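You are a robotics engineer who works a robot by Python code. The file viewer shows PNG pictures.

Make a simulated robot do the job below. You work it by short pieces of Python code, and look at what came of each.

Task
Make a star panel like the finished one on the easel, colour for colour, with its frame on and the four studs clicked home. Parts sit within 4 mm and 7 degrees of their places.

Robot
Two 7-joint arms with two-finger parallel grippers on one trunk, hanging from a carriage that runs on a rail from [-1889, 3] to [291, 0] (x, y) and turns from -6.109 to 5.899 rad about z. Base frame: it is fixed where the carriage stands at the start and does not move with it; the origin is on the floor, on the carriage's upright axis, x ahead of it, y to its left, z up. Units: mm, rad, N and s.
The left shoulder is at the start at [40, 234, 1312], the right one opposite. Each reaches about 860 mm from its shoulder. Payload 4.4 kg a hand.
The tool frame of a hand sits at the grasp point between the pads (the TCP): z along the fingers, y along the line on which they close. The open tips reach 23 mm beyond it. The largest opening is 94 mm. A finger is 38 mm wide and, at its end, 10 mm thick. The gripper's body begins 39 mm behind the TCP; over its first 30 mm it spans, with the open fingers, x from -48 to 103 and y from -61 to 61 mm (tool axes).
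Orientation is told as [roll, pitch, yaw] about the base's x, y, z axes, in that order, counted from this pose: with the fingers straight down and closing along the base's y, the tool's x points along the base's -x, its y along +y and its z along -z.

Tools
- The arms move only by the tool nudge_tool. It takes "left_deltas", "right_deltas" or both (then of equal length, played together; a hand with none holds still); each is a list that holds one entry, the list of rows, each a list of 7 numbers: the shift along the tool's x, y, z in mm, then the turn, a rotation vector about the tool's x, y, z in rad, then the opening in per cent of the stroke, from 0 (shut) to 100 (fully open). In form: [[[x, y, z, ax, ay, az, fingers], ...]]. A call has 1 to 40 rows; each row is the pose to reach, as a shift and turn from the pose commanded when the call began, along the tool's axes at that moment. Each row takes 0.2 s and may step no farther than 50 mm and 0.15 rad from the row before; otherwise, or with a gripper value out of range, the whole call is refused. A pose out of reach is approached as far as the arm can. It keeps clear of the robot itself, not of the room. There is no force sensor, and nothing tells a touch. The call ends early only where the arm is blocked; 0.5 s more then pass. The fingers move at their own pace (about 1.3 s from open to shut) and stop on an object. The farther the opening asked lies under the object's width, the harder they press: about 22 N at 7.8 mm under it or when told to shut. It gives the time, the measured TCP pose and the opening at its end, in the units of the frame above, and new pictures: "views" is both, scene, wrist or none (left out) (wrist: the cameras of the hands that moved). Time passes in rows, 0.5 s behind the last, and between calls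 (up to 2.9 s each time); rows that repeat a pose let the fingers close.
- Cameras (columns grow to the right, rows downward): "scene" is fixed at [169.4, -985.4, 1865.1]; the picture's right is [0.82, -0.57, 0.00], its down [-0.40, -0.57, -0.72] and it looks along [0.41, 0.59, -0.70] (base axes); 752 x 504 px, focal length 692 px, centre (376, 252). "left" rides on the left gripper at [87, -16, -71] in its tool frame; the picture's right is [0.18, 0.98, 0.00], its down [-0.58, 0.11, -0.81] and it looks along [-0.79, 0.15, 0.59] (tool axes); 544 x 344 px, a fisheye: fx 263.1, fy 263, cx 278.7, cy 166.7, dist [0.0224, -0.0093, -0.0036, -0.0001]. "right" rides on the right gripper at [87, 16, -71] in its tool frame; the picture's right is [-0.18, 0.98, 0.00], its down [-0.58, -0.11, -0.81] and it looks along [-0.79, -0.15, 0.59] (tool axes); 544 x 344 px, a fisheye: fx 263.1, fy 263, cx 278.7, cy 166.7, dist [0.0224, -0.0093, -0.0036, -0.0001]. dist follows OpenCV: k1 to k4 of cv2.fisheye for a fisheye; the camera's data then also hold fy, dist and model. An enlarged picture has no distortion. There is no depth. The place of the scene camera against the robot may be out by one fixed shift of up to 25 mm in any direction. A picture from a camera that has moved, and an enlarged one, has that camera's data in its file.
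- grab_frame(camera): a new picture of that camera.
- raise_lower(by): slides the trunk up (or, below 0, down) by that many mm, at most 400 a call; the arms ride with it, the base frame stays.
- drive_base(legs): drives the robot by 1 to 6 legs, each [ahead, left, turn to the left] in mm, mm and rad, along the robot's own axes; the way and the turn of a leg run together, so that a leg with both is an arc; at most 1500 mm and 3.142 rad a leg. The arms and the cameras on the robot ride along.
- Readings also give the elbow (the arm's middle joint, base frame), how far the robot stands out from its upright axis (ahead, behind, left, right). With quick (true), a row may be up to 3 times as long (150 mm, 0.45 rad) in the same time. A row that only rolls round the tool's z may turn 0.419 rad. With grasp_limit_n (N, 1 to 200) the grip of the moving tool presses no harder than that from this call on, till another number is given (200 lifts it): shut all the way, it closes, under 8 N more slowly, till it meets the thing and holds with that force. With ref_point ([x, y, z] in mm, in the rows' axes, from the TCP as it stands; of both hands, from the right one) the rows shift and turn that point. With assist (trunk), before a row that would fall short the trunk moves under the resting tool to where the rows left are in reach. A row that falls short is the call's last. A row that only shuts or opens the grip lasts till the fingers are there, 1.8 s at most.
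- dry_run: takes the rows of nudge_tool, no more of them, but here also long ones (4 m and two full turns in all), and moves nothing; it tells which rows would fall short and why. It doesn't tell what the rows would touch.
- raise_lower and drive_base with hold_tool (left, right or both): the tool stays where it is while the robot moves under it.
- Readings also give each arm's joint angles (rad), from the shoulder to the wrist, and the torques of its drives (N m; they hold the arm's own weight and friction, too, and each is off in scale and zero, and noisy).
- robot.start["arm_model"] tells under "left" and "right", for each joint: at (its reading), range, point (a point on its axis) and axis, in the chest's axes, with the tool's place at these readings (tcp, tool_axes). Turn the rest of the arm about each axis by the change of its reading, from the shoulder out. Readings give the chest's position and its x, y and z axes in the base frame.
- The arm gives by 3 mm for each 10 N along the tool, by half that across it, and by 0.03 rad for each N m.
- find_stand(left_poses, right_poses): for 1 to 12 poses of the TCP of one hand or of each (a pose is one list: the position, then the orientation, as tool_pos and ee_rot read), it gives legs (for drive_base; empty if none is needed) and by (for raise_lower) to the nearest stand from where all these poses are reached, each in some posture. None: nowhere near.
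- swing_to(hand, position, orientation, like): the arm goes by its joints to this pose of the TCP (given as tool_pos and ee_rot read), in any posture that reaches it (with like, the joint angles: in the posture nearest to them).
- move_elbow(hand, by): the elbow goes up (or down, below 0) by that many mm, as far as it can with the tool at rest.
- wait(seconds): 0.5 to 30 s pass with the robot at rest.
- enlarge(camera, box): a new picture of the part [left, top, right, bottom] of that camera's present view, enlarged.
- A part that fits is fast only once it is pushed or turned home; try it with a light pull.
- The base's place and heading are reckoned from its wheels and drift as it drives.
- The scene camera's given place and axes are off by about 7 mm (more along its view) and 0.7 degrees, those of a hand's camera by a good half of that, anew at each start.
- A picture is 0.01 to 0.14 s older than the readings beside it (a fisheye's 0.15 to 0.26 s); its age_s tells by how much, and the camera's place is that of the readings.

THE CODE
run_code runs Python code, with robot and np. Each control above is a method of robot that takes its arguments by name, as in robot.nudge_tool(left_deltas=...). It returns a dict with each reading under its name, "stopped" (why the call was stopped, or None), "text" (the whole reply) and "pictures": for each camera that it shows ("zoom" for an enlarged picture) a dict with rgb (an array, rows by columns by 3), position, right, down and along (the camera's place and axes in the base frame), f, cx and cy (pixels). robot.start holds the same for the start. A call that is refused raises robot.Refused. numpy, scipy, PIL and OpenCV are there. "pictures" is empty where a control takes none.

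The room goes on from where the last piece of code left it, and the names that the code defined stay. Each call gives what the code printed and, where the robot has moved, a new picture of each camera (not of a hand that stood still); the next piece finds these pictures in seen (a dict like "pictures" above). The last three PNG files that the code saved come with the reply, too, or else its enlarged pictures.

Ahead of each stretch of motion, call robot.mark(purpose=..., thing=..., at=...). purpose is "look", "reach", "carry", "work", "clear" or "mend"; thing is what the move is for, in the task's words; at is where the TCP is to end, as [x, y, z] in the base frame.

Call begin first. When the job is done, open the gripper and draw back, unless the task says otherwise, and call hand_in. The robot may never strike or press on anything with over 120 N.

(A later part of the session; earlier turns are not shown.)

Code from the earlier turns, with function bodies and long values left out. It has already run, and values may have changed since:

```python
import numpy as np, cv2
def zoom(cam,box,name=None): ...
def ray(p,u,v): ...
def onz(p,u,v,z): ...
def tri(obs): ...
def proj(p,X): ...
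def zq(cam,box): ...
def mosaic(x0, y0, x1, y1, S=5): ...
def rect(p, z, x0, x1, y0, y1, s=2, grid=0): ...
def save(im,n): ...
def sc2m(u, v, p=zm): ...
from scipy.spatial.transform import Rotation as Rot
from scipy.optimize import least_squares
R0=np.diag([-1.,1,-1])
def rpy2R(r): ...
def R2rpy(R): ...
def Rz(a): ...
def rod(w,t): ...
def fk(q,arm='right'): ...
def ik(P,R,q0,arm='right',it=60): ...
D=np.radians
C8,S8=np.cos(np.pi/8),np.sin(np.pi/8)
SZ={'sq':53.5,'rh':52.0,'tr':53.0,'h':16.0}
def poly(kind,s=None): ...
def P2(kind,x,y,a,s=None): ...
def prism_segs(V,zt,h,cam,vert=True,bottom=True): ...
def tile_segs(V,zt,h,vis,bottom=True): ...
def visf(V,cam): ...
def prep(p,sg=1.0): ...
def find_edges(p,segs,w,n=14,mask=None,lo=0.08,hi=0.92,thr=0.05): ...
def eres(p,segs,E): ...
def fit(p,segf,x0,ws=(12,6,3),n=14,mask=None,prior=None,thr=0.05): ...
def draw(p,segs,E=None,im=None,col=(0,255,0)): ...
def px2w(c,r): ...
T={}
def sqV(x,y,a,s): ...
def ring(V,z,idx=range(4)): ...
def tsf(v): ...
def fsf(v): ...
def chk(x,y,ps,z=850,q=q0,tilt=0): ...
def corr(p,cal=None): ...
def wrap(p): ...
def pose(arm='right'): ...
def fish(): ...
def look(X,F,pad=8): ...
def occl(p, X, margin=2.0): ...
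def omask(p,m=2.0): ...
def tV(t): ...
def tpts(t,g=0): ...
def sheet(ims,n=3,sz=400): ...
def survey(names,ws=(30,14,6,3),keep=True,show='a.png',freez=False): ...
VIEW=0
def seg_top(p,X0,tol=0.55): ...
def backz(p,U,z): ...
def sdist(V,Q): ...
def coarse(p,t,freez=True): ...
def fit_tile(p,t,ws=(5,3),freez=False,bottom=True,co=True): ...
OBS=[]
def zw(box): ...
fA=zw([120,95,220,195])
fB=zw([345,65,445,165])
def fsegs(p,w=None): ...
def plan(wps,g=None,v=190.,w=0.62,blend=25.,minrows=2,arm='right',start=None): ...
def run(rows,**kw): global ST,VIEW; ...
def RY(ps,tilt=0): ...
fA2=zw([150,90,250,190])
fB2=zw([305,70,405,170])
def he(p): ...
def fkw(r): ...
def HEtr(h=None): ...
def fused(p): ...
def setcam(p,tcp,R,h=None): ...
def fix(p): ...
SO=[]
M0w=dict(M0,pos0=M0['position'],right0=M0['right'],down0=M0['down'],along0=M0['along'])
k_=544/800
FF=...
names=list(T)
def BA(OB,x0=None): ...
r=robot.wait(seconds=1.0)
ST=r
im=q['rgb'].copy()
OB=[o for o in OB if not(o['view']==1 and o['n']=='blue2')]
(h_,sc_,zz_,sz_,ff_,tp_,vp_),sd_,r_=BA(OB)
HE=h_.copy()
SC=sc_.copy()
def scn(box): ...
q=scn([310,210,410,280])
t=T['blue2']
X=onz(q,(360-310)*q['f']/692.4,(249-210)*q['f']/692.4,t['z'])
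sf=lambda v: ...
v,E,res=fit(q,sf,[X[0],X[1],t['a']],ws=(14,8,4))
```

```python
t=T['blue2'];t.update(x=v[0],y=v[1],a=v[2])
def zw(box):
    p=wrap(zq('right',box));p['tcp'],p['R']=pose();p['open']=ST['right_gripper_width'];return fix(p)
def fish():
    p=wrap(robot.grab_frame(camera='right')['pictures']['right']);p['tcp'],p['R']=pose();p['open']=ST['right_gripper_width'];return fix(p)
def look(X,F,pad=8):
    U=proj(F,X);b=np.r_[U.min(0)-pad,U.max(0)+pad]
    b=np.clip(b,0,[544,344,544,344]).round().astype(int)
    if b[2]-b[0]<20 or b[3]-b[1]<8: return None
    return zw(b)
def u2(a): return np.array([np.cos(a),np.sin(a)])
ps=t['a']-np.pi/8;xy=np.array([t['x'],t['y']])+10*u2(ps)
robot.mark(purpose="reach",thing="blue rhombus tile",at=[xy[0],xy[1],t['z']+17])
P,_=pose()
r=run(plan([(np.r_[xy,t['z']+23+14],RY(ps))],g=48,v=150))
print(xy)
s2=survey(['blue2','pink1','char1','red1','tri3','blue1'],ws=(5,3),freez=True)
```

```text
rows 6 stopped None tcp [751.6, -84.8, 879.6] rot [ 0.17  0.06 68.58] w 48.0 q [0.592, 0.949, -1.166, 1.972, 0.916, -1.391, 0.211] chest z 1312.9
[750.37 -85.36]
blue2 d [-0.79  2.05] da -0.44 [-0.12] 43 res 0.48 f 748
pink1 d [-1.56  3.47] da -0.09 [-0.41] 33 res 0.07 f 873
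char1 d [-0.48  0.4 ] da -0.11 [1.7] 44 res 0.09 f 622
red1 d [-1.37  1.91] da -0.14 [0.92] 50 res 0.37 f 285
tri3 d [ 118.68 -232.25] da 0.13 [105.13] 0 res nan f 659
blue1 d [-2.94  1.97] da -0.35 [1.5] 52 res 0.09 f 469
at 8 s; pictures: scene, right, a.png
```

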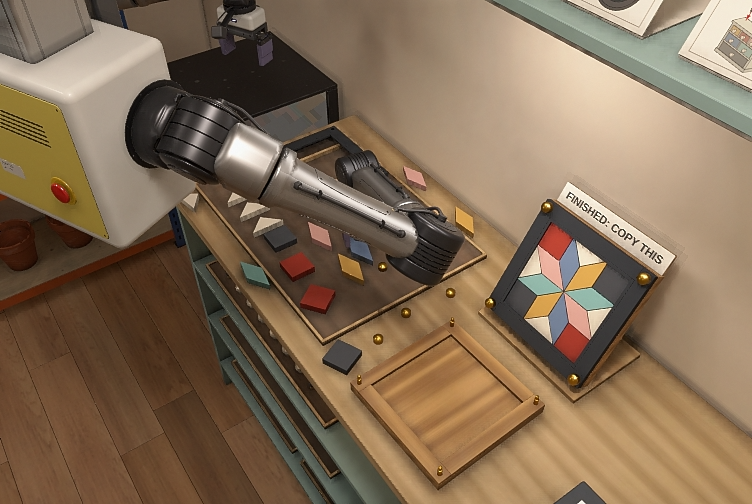

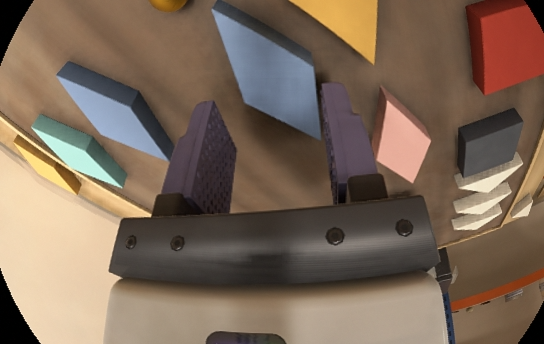

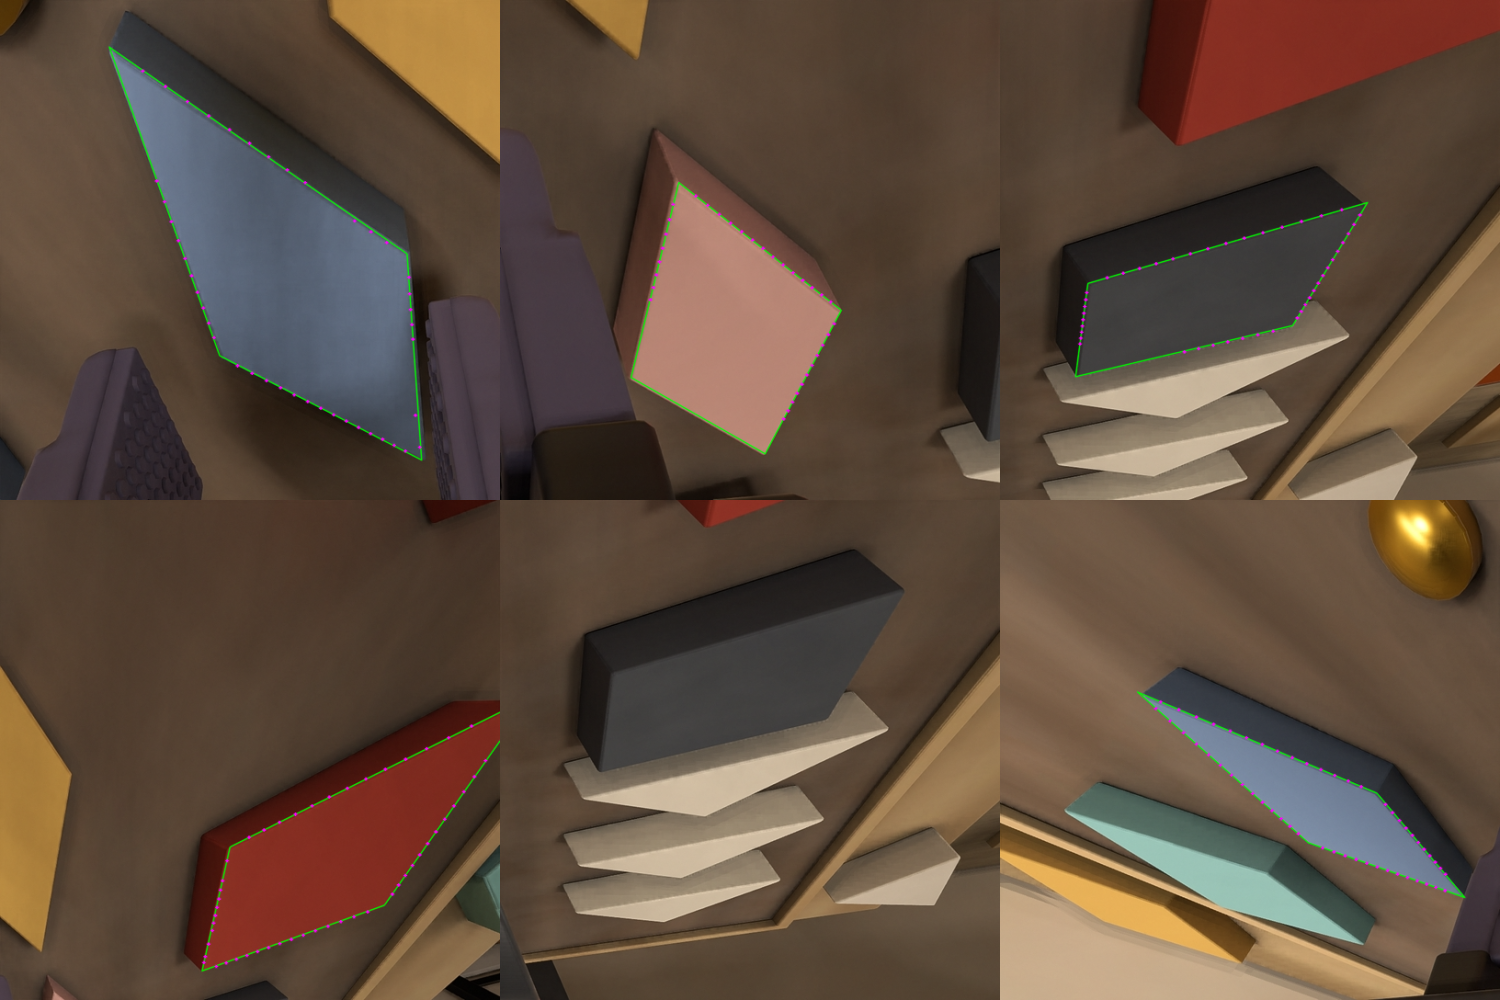

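```python
def rel(Pt,Rt,p):
    """target given in picture p's world -> target in the readings' world"""
    P,R=pose();return P+R@(p['R'].T@(Pt-p['tcp'])),R@p['R'].T@Rt
pv=[o['p'] for o in OBS if o['view']==VIEW][0]
v=s2['blue2'];t.update(x=v[0],y=v[1],a=v[2]);ps=t['a']-np.pi/8;xy=v[:2]+10*u2(ps)
Pt,Rt=rel(np.r_[xy,843+23-6.5],RY(ps),pv)
rows=plan([(Pt,Rt)],g=48,v=70,minrows=3);rows.append(rows[-1][:6]+[0])
print(np.array(rows),Pt)
r=run(rows)
g=zw([170,20,390,220]);save(cv2.resize(np.clip(g['rgb']*1.5,0,255).astype(np.uint8),None,fx=2,fy=2,interpolation=cv2.INTER_CUBIC),'a.png')
```

```text
[[-0.15  0.3   2.63  0.   -0.    0.   51.06]
 [-0.61  1.2  10.5   0.   -0.    0.   51.06]
 [-1.07  2.09 18.36  0.   -0.    0.01 51.06]
 [-1.22  2.39 20.98  0.   -0.    0.01 51.06]
 [-1.22  2.39 20.98  0.   -0.    0.01  0.  ]] [749.76 -82.78 858.63]
rows 5 stopped None tcp [751.0, -82.6, 859.0] rot [-0.11  0.17 68.01] w 37.6 q [0.571, 0.923, -1.178, 1.925, 0.883, -1.361, 0.211] chest z 1312.9
at 10 s; pictures: scene, right, a.png
```

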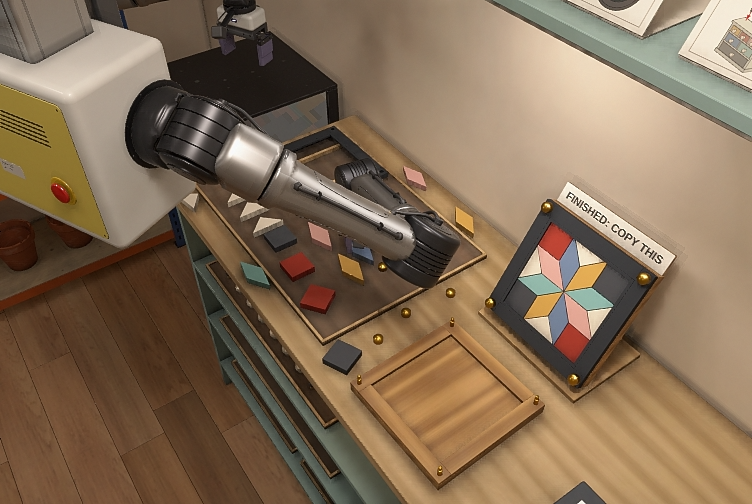

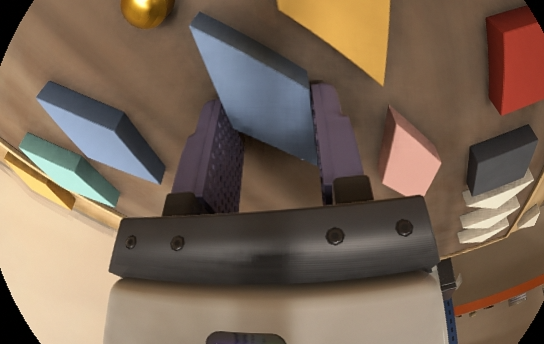

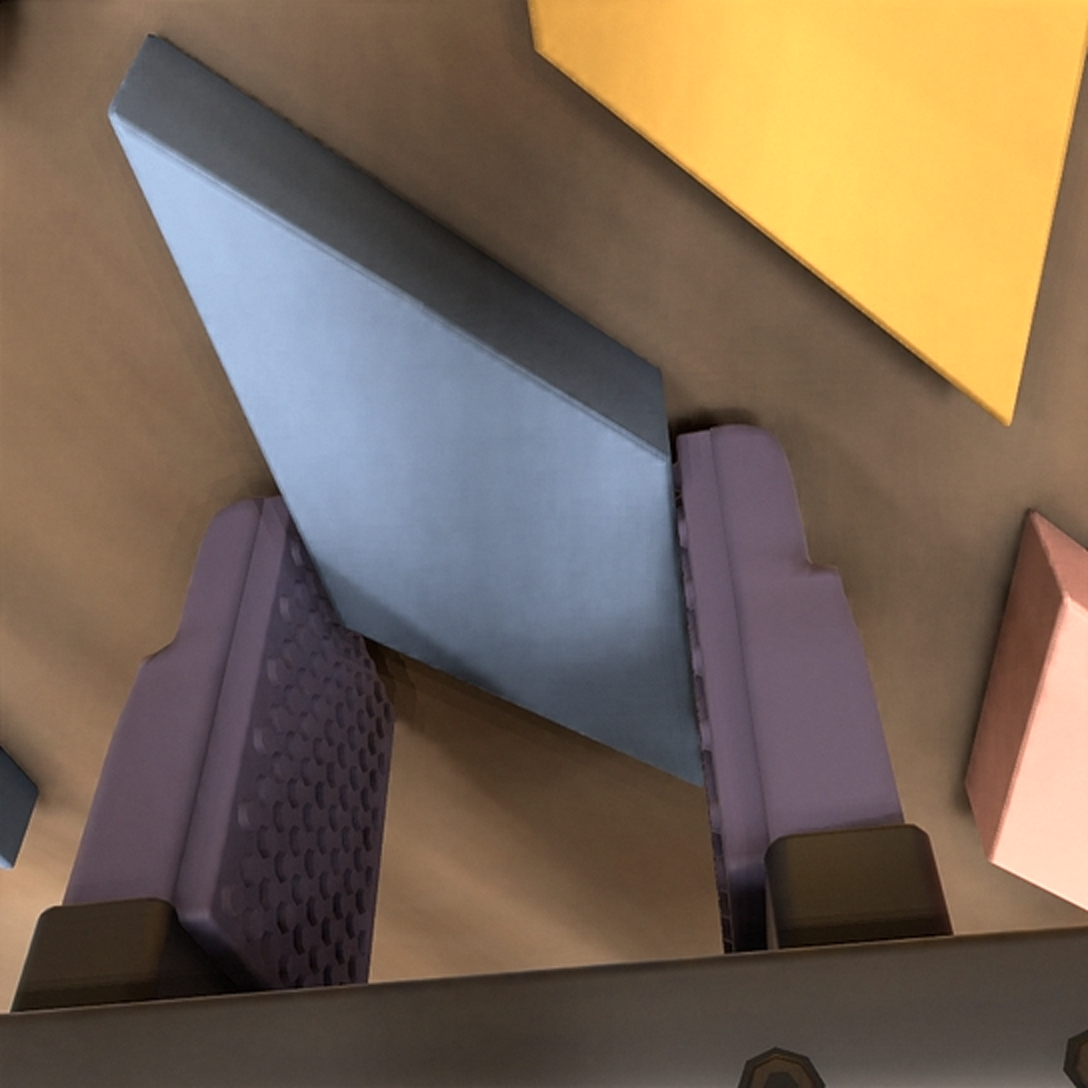

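```python
CH=0.6
SZ.update(sq=54.0,rh=53.4,tr=53.3)
def csegs(kind,X,Rm,cam,bottom=True,h=None,s=None,tags=False):
    """tile with top-centre X and axes Rm (z up); chamfer-aware edges as seen from cam"""
    h=h or SZ['h'];V=poly(kind,s);n=len(V);c=Rm.T@(cam-X);S=[];tg=[]
    for i in range(n):
        a,b=V[i],V[(i+1)%n];nr=np.array([b[1]-a[1],a[0]-b[0]]);nr/=np.linalg.norm(nr);dn=nr@(c[:2]-a)
        if dn<-c[2]: ins,dz=CH,0
        else: ins,dz=0,CH
        S.append((np.r_[a-ins*nr,-dz],np.r_[b-ins*nr,-dz]));tg.append(('near' if dn>4 else 'far',i))
    if bottom:
        for i in (range(n) if bottom is True else bottom):
            a,b=V[i],V[(i+1)%n];nr=np.array([b[1]-a[1],a[0]-b[0]]);nr/=np.linalg.norm(nr);dn=nr@(c[:2]-a)
            if bottom is not True or dn>25:
                ins,dz=(0,h-CH) if dn<c[2]+h else (CH,h)
                S.append((np.r_[a-ins*nr,-dz],np.r_[b-ins*nr,-dz]));tg.append(('bot',i))
    S=[(X+Rm@A,X+Rm@B) for A,B in S]
    return (S,tg) if tags else S
def toolcam(p):
    # picture expressed in the 'hand' frame: base axes when rpy=0, origin at TCP
    return setcam(p,np.zeros(3),R0)
def v2pose(v): return np.array(v[:3]),Rot.from_rotvec([v[4],v[5],0]).as_matrix()@Rz(v[3])
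def fit6(p,kind,v0,sig,ws=(10,6,4),bottom=True,mask=None,n=20,thr=0.05):
    v0=np.array(v0,float);S,tg=csegs(kind,*v2pose(v0),p['position'],bottom,tags=True);bt=[i for k,i in tg if k=='bot']
    sf=lambda v:csegs(kind,*v2pose(v),p['position'],bt)
    v,E,res=fit(p,sf,v0,ws=ws,n=n,mask=mask,prior=lambda v:(v-v0)/np.array(sig)*1.0,thr=thr)
    k=np.array([e[0] for e in E]);info=' '.join('%s%d:%d/%.1f'%(tg[i][0],tg[i][1],(k==i).sum(),np.median(res[k==i]) if (k==i).any() else 0) for i in range(len(tg)))
    return v,E,sf(v),info
gh=toolcam(g)
v,E,sg,info=fit6(gh,'rh',[-10,0,-16.5,np.pi/8,0,0],[20,20,20,1,.01,.01],ws=(16,10,6,4))
print(v[:3],np.degrees(v[3:]),info)
save(cv2.resize(draw(gh,sg+fsegs(gh),E,im=np.clip(g['rgb']*1.5,0,255).astype(np.uint8)),None,fx=2,fy=2,interpolation=cv2.INTER_CUBIC),'a.png')
def ony(p,u,v,y):
    o,d=ray(p,u,v);return o+d*(y-o[1])/d[1]
print('left pad far corner',ony(gh,394/2,718/2,-19.3),'groove',ony(gh,263/2,499/2,-18.8-3.3))
print('groove L/R rays at z=-22.5',onz(gh,263/2,499/2,-22.5),onz(gh,709/2,429/2,-22.5))
```

```text
[-11.94  -0.13 -14.58] [21.7   0.53  1.15] far0:19/0.6 near1:20/0.1 far2:20/0.2 far3:20/-0.1 bot1:20/-0.1
left pad far corner [ 15.74 -19.3  -18.88] groove [-20.41 -22.1  -18.  ]
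groove L/R rays at z=-22.5 [-17.07 -24.15 -22.5 ] [-17.27  22.31 -22.5 ]
at 10 s; pictures: a.png
```

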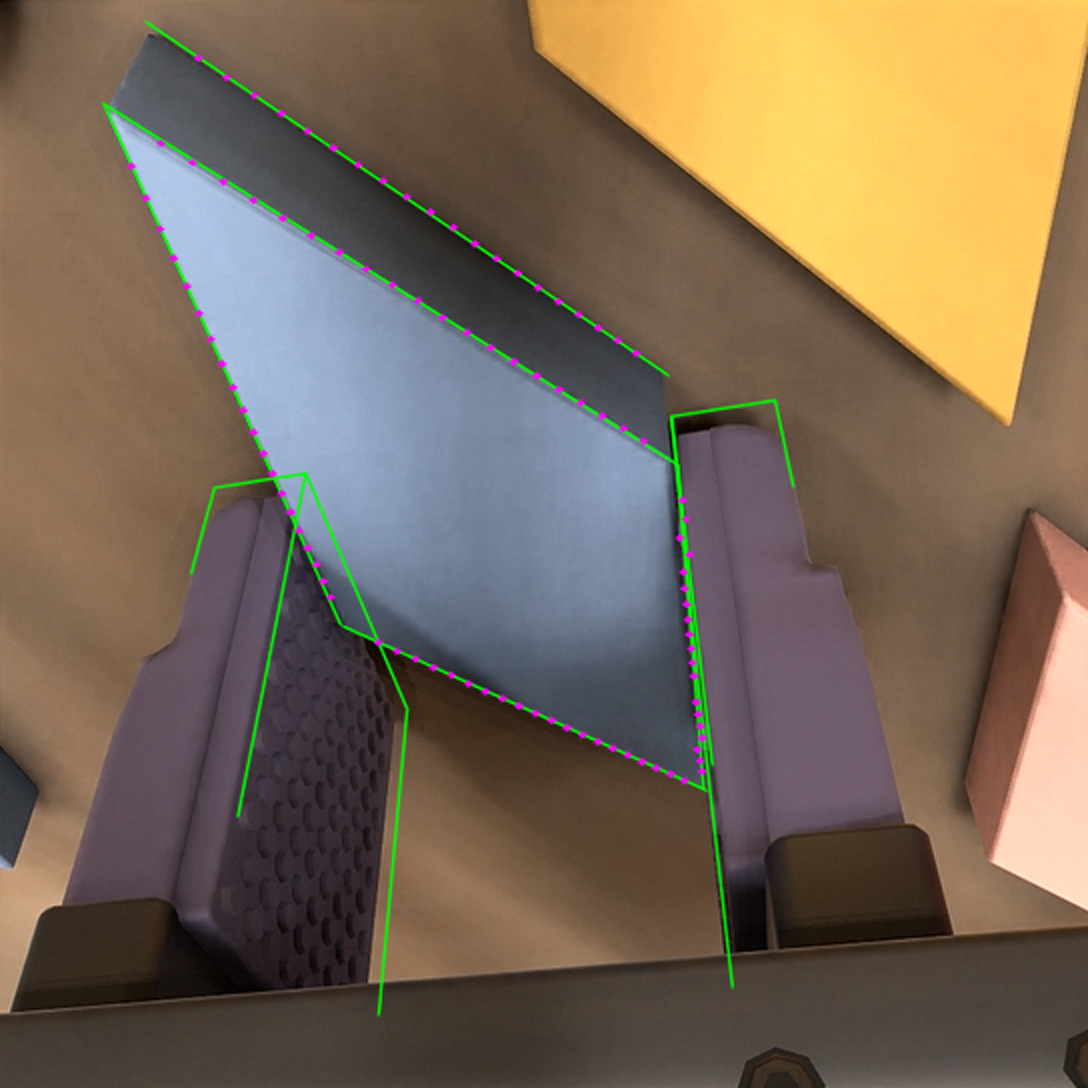

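```python
gL=zw([185,85,245,145]);gR=zw([290,70,350,130])
save(sheet([np.clip(q['rgb']*2.0,0,255).astype(np.uint8) for q in (gL,gR)],2,816),'a.png')
for nm,(pa,ua),(pb,ub) in [('94',(fA,(402*k_,173*k_)),(fB,(254*k_,199*k_))),('54',(fA2,(433*k_,141*k_)),(fB2,(231*k_,154*k_))),('37',(g,(263/2,499/2)),(g,(709/2,429/2)))]:
    A=onz(toolcam(pa),*ua,-22.5);B=onz(toolcam(pb),*ub,-22.5);print(nm,A,B,'mid',(A[1]+B[1])/2,'half-w/2',(B[1]-A[1])/2-pa['open']/2)
```

```text
94 [-17.33 -50.87 -22.5 ] [-17.25  49.42 -22.5 ] mid -0.723773880956557 half-w/2 3.0977519858254396
54 [-17.31 -31.41 -22.5 ] [-17.21  29.84 -22.5 ] mid -0.7819114457213168 half-w/2 3.4751678040152
37 [-17.07 -24.15 -22.5 ] [-17.27  22.31 -22.5 ] mid -0.9178254672684147 half-w/2 4.428958470834793
at 10 s; pictures: a.png
```

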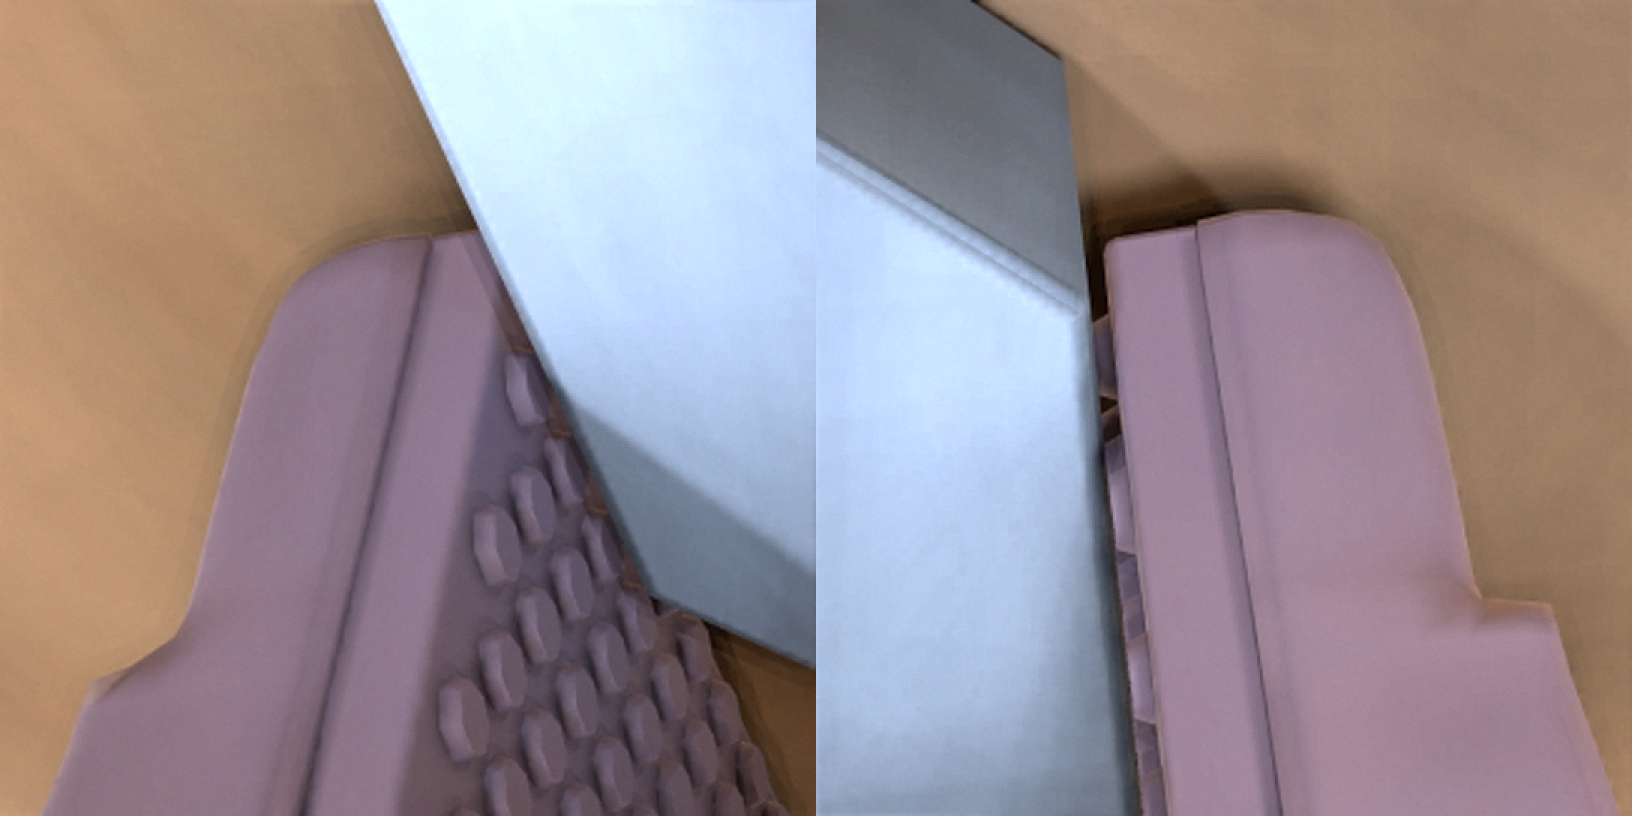

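```python
Mc=corr(M0w,SC);ZT=zz_[1]-15
def tsf(v):
    x,y,a,si,so,hr,ht=v
    Vi,Vo=sqV(x,y,a,si),sqV(x,y,a,so);z=ZT+ht
    return ring(Vi,z)+ring(Vo,z,[0,1,3])+ring(Vi,z-hr,[0,3])+ring(Vo,ZT,[1,2])
v,E,res=fit(Mc,tsf,[666,-488,D(2),189.6,241.5,7.3,22.5],ws=(10,6,4,3),n=30);print('tray',v,np.degrees(v[2]),len(E),np.median(abs(res)),ZT)
TR=dict(x=v[0],y=v[1],a=v[2],si=v[3],so=v[4],hr=v[5],zr=ZT+v[6]);TR['zf']=TR['zr']-TR['hr']
AMOD=55.2
def slot(name):
    k,i=name[:2],int(name[2]);a=AMOD
    if k=='rh': th=D(22.5+45*i);r_=a*C8;ang=th
    if k=='sq': th=D(45+90*i);r_=(a*(1+np.sqrt(.5))-a/2)*np.sqrt(2);ang=0
    if k=='tr':
        th=D(90*i);ang=th+np.pi;g_=0.55
        r_=a*(1+np.sqrt(.5))-g_-SZ['tr']/np.sqrt(2)/2
    return np.array([TR['x'],TR['y']])+r_*u2(th+TR['a']),ang+TR['a']
xy,ang=slot('rh4');psP=ang-np.pi-np.pi/8
tcp=np.r_[xy+11*u2(psP),TR['zf']+15+16+16]
print(tcp,np.degrees(psP))
P,R=pose()
rows=plan([(P+[0,0,42],R),(np.r_[tcp[:2]+[8,30],912],RY(psP+0.08)),(tcp,RY(psP))],g=0)
print(robot.dry_run(right_deltas=[rows])['text'])
robot.mark(purpose="carry",thing="blue rhombus tile",at=list(tcp-[0,0,16]))
r=run(rows)
```

```text
tray [ 664.52 -488.94    0.03  189.84  242.16    7.33   23.32] 1.987880921757023 330 0.17538098041843278 821.7377086640128
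[ 629.1  -509.7   884.73] 1.987880921757028
every row is in reach
rows 16 stopped None tcp [629.4, -511.5, 884.7] rot [ 0.11 -0.06  2.35] w 37.2 q [0.087, 1.799, -1.491, 1.888, 1.096, -0.185, 0.899] chest z 1314.0
at 14 s; pictures: scene, right
```

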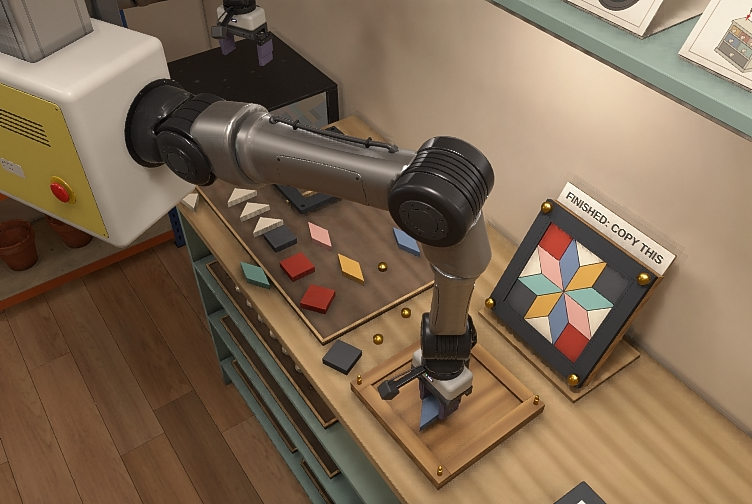

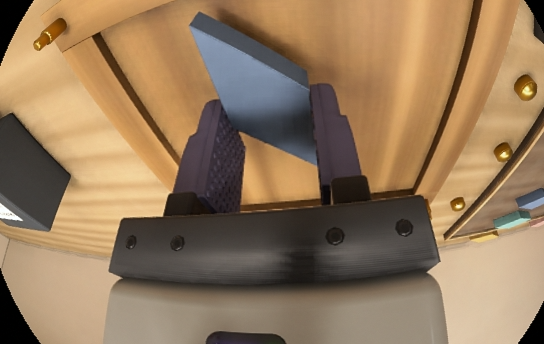

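```python
BOX=[[20,0,190,120],[175,0,345,120],[335,0,520,120],[80,100,250,225],[200,90,350,215],[340,100,500,225]]
def shots(boxes=BOX): return [zw(b) for b in boxes]
def mfit(ps,segf,x0,ws=(10,6,4),n=30,maskf=None,prior=None,thr=0.05,wt=None):
    x=np.array(x0,float)
    for w in ws:
        sg=segf(x);Es=[find_edges(p,sg,w,n,maskf(p) if maskf else None,thr=thr,lo=0.03,hi=0.97) for p in ps]
        def f(x):
            sg=segf(x);return np.concatenate([eres(p,sg,E) for p,E in zip(ps,Es)]+[prior(x) if prior else []])
        r=least_squares(f,x,loss='cauchy',f_scale=max(0.6,w/6),x_scale='jac');x=r.x
    sg=segf(x);k=np.concatenate([[e[0] for e in E] for E in Es]);res=np.concatenate([eres(p,sg,E) for p,E in zip(ps,Es)])
    info=' '.join('%d:%d/%.1f'%(i,(k==i).sum(),np.median(res[k==i])) for i in range(len(sg)) if (k==i).any())
    return x,Es,info
def tray_segs(v,si,hr,so=None):
    X,Rm=v2pose(v);Vi=sqV(0,0,0,si);S=ring(Vi,0)+ring(Vi,-hr)
    if so: S+=ring(sqV(0,0,0,so),0)
    return [(X+Rm@A,X+Rm@B) for A,B in S]
S1=shots();S1view=VIEW
v0=np.array([TR['x'],TR['y'],TR['zr'],TR['a'],0,0,TR['hr'],TR['so']])
sf=lambda v:tray_segs(v,TR['si'],v[6],v[7])
save(sheet([draw(p,sf(v0)) for p in S1],3,544),'a.png')
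```

```text
at 14 s; pictures: a.png
```

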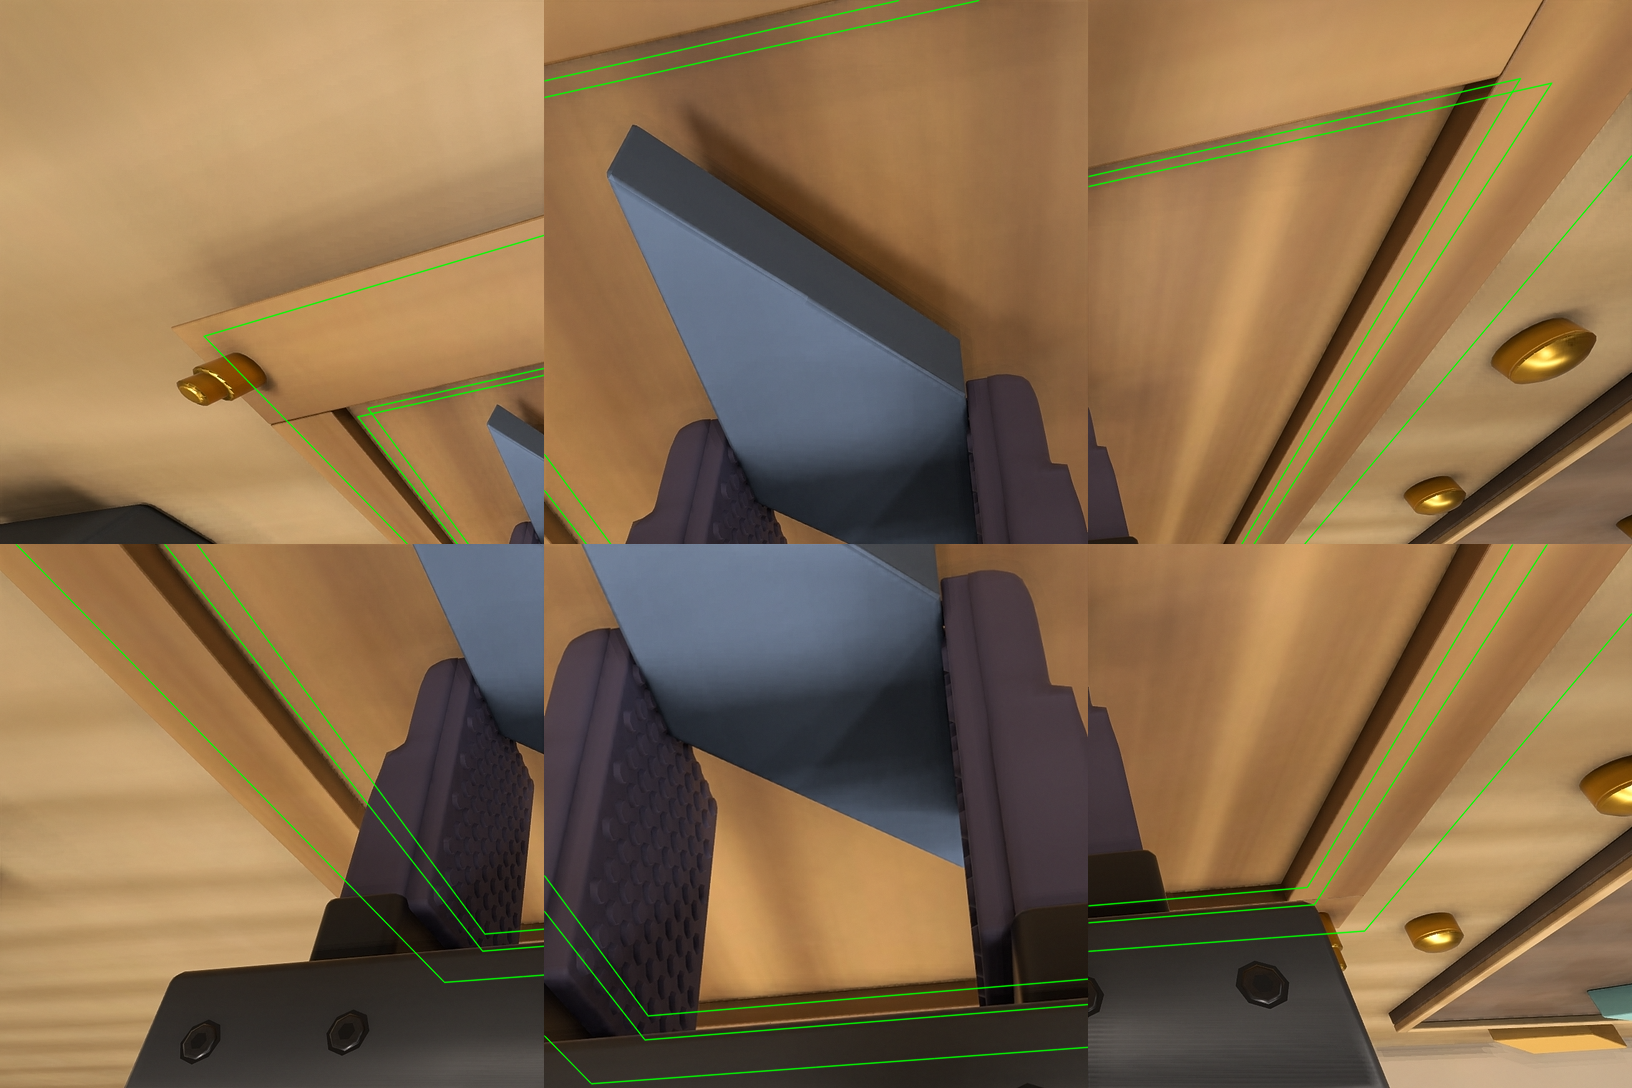

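```python
q=scn([335,305,560,495]);im=draw(q,tray_segs(v0,TR['si'],TR['hr'],TR['so']));pv=S1[1]
draw(q,fsegs(pv),im=im,col=(255,255,0))
save(im,'a.png')
q2=scn([390,365,480,440]);im=draw(q2,fsegs(pv),col=(255,255,0))
Xh,Rh=v2pose([-11.94,-0.13,-16,np.pi/8,0,0]);Xw=pv['tcp']+pv['R']@R0@Xh;Rw=pv['R']@R0@Rh
draw(q2,csegs('rh',Xw,Rw,q2['position']),im=im);save(im,'b.png')
print(fkw(ST))
```

```text
(array([ 628.9 , -510.  ,  883.92]), array([0.08, 0.01, 2.43]))
at 14 s; pictures: a.png, b.png
```

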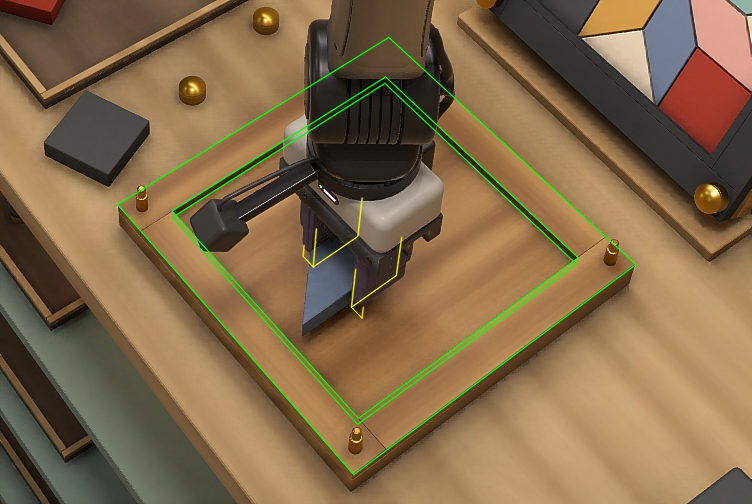

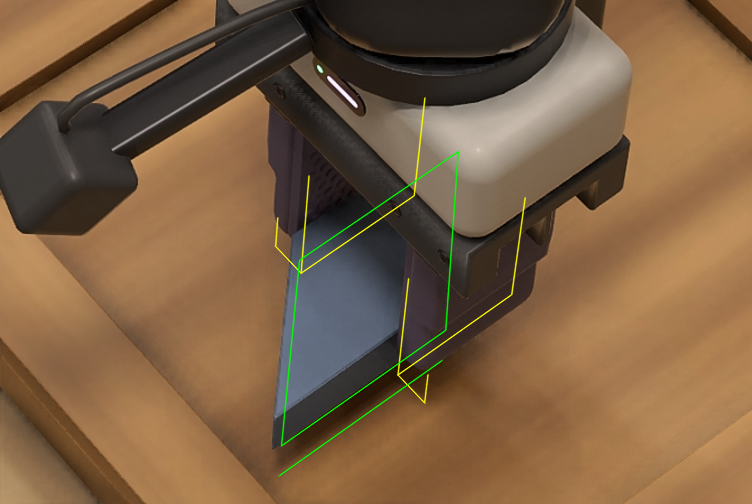

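```python
def bmask(p,Xw=None,Rw=None,kind=None):
    def m(X,u):
        if occl(p,X,3.0)[0]: return True
        if Xw is not None:
            V=poly(kind);Q=np.r_[np.c_[V,np.zeros(len(V))],np.c_[V,np.full(len(V),-15.)]]@Rw.T+Xw
            hull=cv2.convexHull(proj(p,Q).astype(np.float32))
            if cv2.pointPolygonTest(hull,(float(u[0]),float(u[1])),True)>-8: return True
        return False
    return m
va=v0.copy();va[0]-=1.5;va[1]-=10
def sf(v):
    S=tray_segs(v,TR['si'],v[6],v[7]);return S[:4]+[S[4],S[6],S[7]]+S[8:11]
v,Es,info=mfit(S1,sf,va,ws=(12,8,5,3),maskf=lambda p:bmask(p,Xw,Rw,'rh'),thr=0.03)
print(v,np.degrees(v[3:6]),info)
save(sheet([draw(p,sf(v),E) for p,E in zip(S1,Es)],3,544),'a.png')
vT1,EsT1=v,Es
```

```text
[ 661.9  -498.33  843.87    0.03    0.     -0.      7.57  242.04] [ 1.8   0.01 -0.11] 0:38/0.1 1:29/-0.1 2:20/-0.0 4:41/-0.1 5:23/1.1 7:28/-0.0 8:14/2.2 9:23/-0.1
at 14 s; pictures: a.png
```

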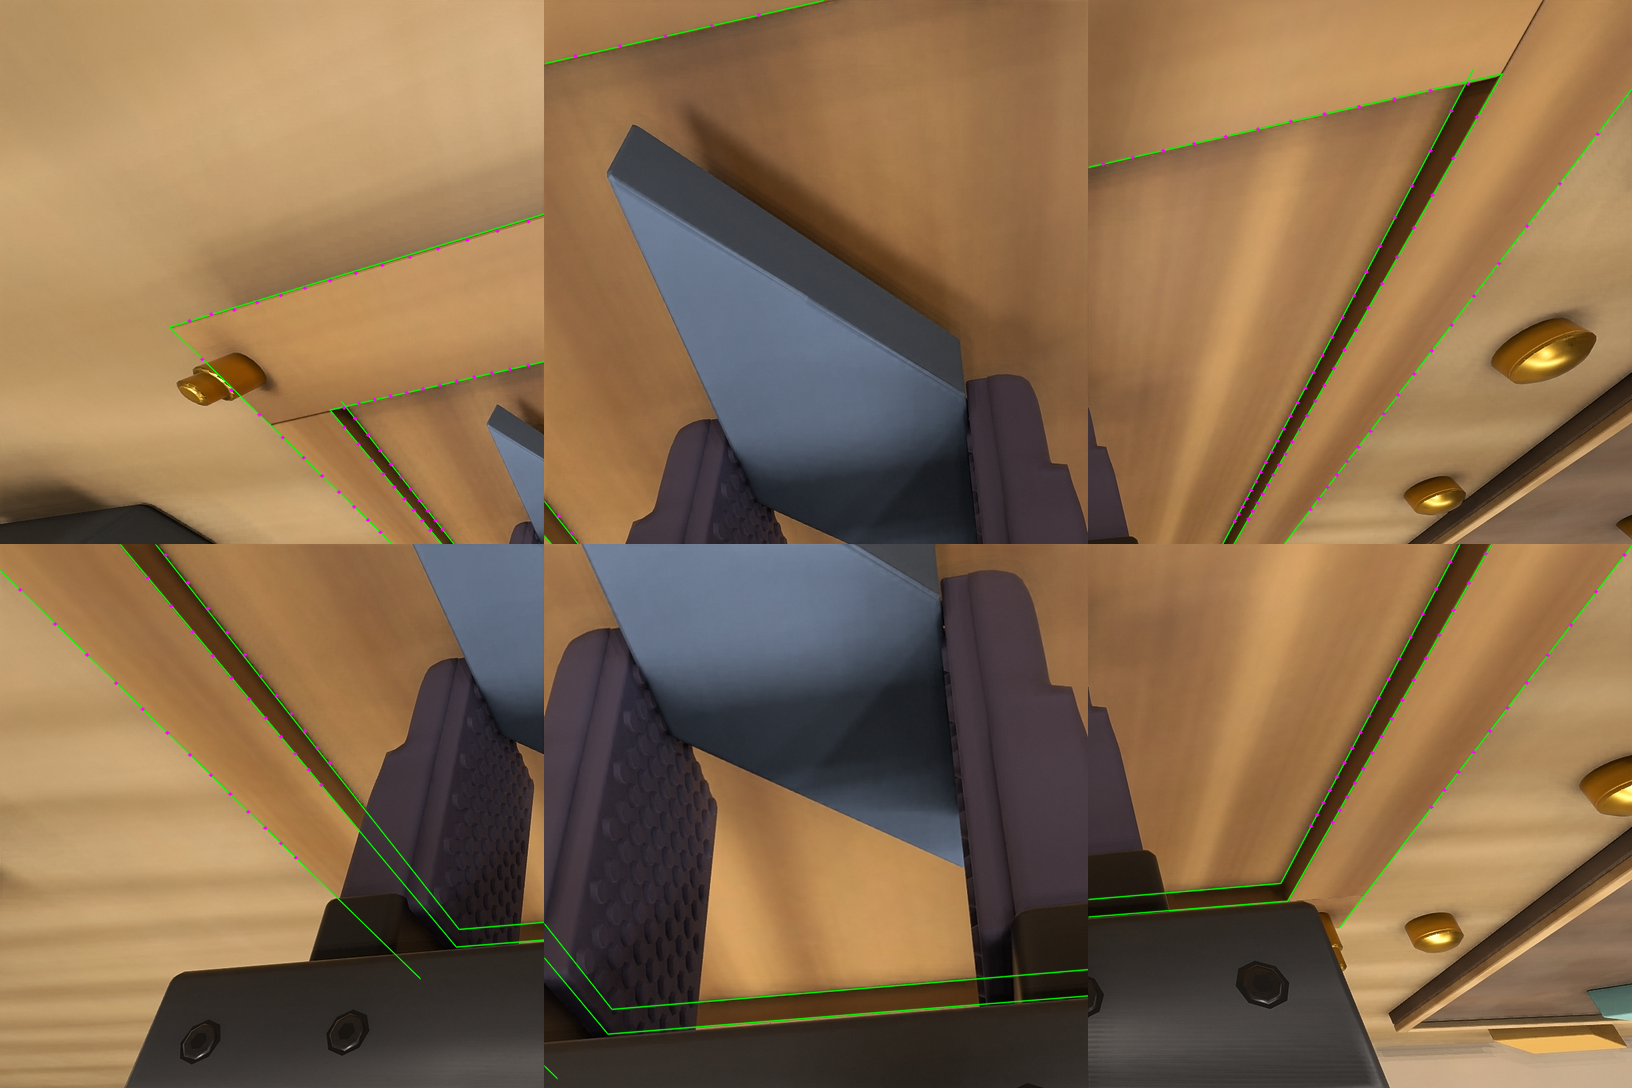

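```python
def tsf0(v):
    x,y,a,si,so,hr,z=v
    Vi,Vo=sqV(x,y,a,si),sqV(x,y,a,so)
    return ring(Vi,z)+ring(Vo,z,[0,1,3])+ring(Vi,z-hr,[0,3])
vv=[TR['x'],TR['y'],TR['a'],TR['si'],TR['so'],TR['hr'],TR['zr']]
ETS=find_edges(Mc,tsf0(vv),3,30)
T['blue2o']=dict(T['blue2'],x=772.4,y=-8.25,a=D(89.9))
OB2=[o for o in OBS if len(o['E'])>30 and not(o['view']==0 and o['n'] in('tri2','tri3')) and not(o['view']>0 and o['n']=='blue2')]
def BA2(sv=1.0):
    views=sorted({o['view'] for o in OB2})+[99];nv=len(views);no=len(OB2)
    def unpack(x): return x[:6],x[6:12],x[12:14],x[14:17],x[17:26].reshape(3,3),x[26:74].reshape(16,3),x[74:81],x[81:81+no],x[81+no:].reshape(nv,6)
    def f(x):
        h,sc,zz,sz,ff,tp,tv,ds,vp=unpack(x);R_=[];S=dict(zip(('sq','rh','tr'),sz))
        def segs(n,d=0):
            t=T[n];return tile_segs(P2(t['k'],*tp[names.index(n)],S[t['k']]+d),zz[1-t['mat']],15,None,False)
        def cam(p,view):
            d=vp[views.index(view)];tcp,R=fused(p);return setcam(p,tcp+d[:3],Rot.from_rotvec(d[3:]).as_matrix()@R,h)
        for o,d in zip(OB2,ds):
            q=cam(o['p'],o['view']);sg=segs(o['n'],d);dist=(sg[0][0]-q['position'])@q['along']
            R_.append(eres(q,sg,o['E'])*dist/q['f']/0.25/3)
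        S_=tray_segs([tv[0],tv[1],tv[6],tv[2],0,0],tv[3],tv[5],tv[4]);S_=S_[:4]+[S_[4],S_[6],S_[7]]+S_[8:11]
        for p,E in zip(S1,EsT1): R_.append(eres(cam(p,99),S_,E)/1.0/3)
        q=corr(M0w,sc)
        for o in SO: R_.append(eres(q,segs(o['n']),o['E'])*0.4/0.25/3)
        R_.append(eres(q,tsf0(tv),ETS)*0.4/0.25/3)
        for p,s,i,u,v in FF:
            q=setcam(p,np.zeros(3),np.eye(3),h);X=np.array([ff[i,0],s*(p['open']/2+ff[i,1]),ff[i,2]])
            R_.append((proj(q,X)[0]-[u*k_,v*k_])/1.5)
        R_+=[ds/0.7,h[:3]/3,h[3:]/0.005,sc[:3]/18,sc[3:]/0.012,(vp[:,:3]/sv).ravel(),(vp[:,3:]/0.002).ravel(),(ff[0]-[18.5,3.8,22.5])/[.5,.5,.5],(ff[2]-[-18.5,.8,22.5])/[.5,.5,.5],(ff[1]-[18,14,5])/10,[(tv[6]-(zz[1]-15+23.3))/1.]]
        return np.concatenate(R_)
    x=np.r_[HE,SC,zz_,53.8,53.3,53,[18.5,3.5,22.5,18,14,5,-18.5,.6,22.5],np.array([[T[n if n!='blue2' else 'blue2o'][k] for k in 'xya'] for n in names]).ravel(),vv,np.zeros(no),np.zeros(nv*6)]
    r=least_squares(f,x,loss='soft_l1',f_scale=3,x_scale='jac',max_nfev=20)
    sd=np.sqrt(np.diag(np.linalg.inv(r.jac.T@r.jac)))
    return unpack(r.x),unpack(sd),r
res2,sd_,r_=BA2();h_,sc_,zz2,sz_,ff_,tp_,tv_,ds_,vp_=res2
print('HE',h_[:3],np.degrees(h_[3:]),'sd',sd_[0][:3],np.degrees(sd_[0][3:]));print('scene',sc_[:3],np.degrees(sc_[3:]));print('z',zz2,sd_[2],'sizes',sz_,sd_[3]);print(ff_);print(vp_[:,:3],np.degrees(vp_[:,3:]));print(np.sqrt(np.mean(r_.fun**2)));print('tray',tv_,sd_[6]);print(ds_)
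```

```text
HE [ 2.43  2.07 -1.22] [ 0.14  0.09 -0.24] sd [0.5  0.22 0.55] [0.07 0.08 0.08]
scene [  1.96   0.31 -36.83] [-0.04 -0.09  0.38]
z [843.26 834.96] [0.89 0.93] sizes [54.93 54.14 54.3 ] [0.19 0.19 0.31]
[[ 18.84   4.02  22.28]
 [ 18.81  13.01   0.46]
 [-18.34   0.67  22.79]]
[[-1.05  0.82  0.33]
 [ 0.88 -1.05  0.09]
 [ 0.67 -1.46 -0.53]
 [-0.3   1.14  0.27]] [[-0.06 -0.1  -0.04]
 [-0.06  0.02 -0.04]
 [ 0.    0.07  0.05]
 [ 0.05  0.01  0.06]]
0.20098750386352504
tray [ 661.06 -496.09    0.03  193.56  246.51    7.78  843.78] [0.89 1.   0.   0.62 0.8  0.16 1.13]
[-0.61 -0.5  -0.42 -0.62 -0.05 -0.47  0.45 -0.66  0.25  0.48  0.21  0.09  0.24  0.42 -0.2   0.32 -0.01  0.26]
at 14 s; pictures: none, as the robot has not moved
```

```python
HE=h_.copy();SC=sc_.copy();Mc=corr(M0w,SC);zz_=zz2.copy()
for n,v in zip(names,tp_):
    if n!='blue2': T[n].update(x=v[0],y=v[1],a=v[2],z=zz_[1-T[n]['mat']])
SZ.update(sq=55.1,rh=54.5,tr=54.4,h=15.2);AMOD=56.3
TR.update(x=tv_[0],y=tv_[1],a=tv_[2],si=193.6,so=246.6,hr=7.8,zr=tv_[6]);TR['zf']=TR['zr']-TR['hr']
for nm,(pa,ua),(pb,ub) in [('94',(fA,(402*k_,173*k_)),(fB,(254*k_,199*k_))),('54',(fA2,(433*k_,141*k_)),(fB2,(231*k_,154*k_))),('37',(gL,(433*544/816,236*544/816)),(gR,((1198-816)*544/816,223*544/816)))]:
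    A=onz(toolcam(pa),*ua,-22.3);B=onz(toolcam(pb),*ub,-22.3);print(nm,A,B,'mid',(A[1]+B[1])/2,'half-w/2',(B[1]-A[1])/2-pa['open']/2)
S1=[fix(p) for p in S1]
gh=toolcam(zw([175,5,335,175]))
def held(gh,kind,v0,sig=(20,20,20,1,.01,.01),ws=(12,7,4),skip=(),bottom=True):
    v0=np.array(v0,float);S,tg=csegs(kind,*v2pose(v0),gh['position'],bottom,tags=True);bt=[i for k,i in tg if k=='bot']
    keep=[i for i,t_ in enumerate(tg) if t_ not in skip];tg=[tg[i] for i in keep]
    def sf(v):
        S=csegs(kind,*v2pose(v),gh['position'],bt);return [S[i] for i in keep]
    v,E,res=fit(gh,sf,v0,ws=ws,n=24,prior=lambda v:(v-v0)/np.array(sig),thr=0.03)
    k=np.array([e[0] for e in E]);info=' '.join('%s%d:%d/%.1f'%(tg[i][0],tg[i][1],(k==i).sum(),np.median(res[k==i]) if (k==i).any() else 0) for i in range(len(tg)))
    return v,E,sf(v),info
v,E,sg,info=held(gh,'rh',[-11.9,0,-16,np.pi/8,0,0],sig=(20,20,20,1,.002,.002),skip=[('far',0)])
print(v[:3],np.degrees(v[3:]),info)
v,E,sg,info=held(gh,'rh',[-11.9,0,-16,np.pi/8,0,0],sig=(20,20,20,1,.002,.05),skip=[('far',0)])
print(v[:3],np.degrees(v[3:]),info)
save(cv2.resize(draw(gh,sg,E,im=np.clip(gh['rgb']*1.5,0,255).astype(np.uint8)),None,fx=2,fy=2,interpolation=cv2.INTER_CUBIC),'a.png')
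```

```text
94 [-18.85 -51.09 -22.3 ] [-18.87  51.06 -22.3 ] mid -0.018519028938278836 half-w/2 4.024351926550388
54 [-18.85 -31.26 -22.3 ] [-18.8   31.13 -22.3 ] mid -0.06448649124075168 half-w/2 4.041070907904626
37 [-18.82 -23.55 -22.3 ] [-18.9   23.54 -22.3 ] mid -0.003270645593744348 half-w/2 4.74789188818734
[-13.02   0.52 -14.8 ] [22.57  0.64  0.22] near1:24/0.1 far2:24/-0.0 far3:24/0.0 bot1:24/-0.0
[-13.04   0.53 -14.74] [22.36  0.34  0.47] near1:24/0.0 far2:24/-0.0 far3:24/-0.0 bot1:24/-0.0
at 14 s; pictures: a.png
```

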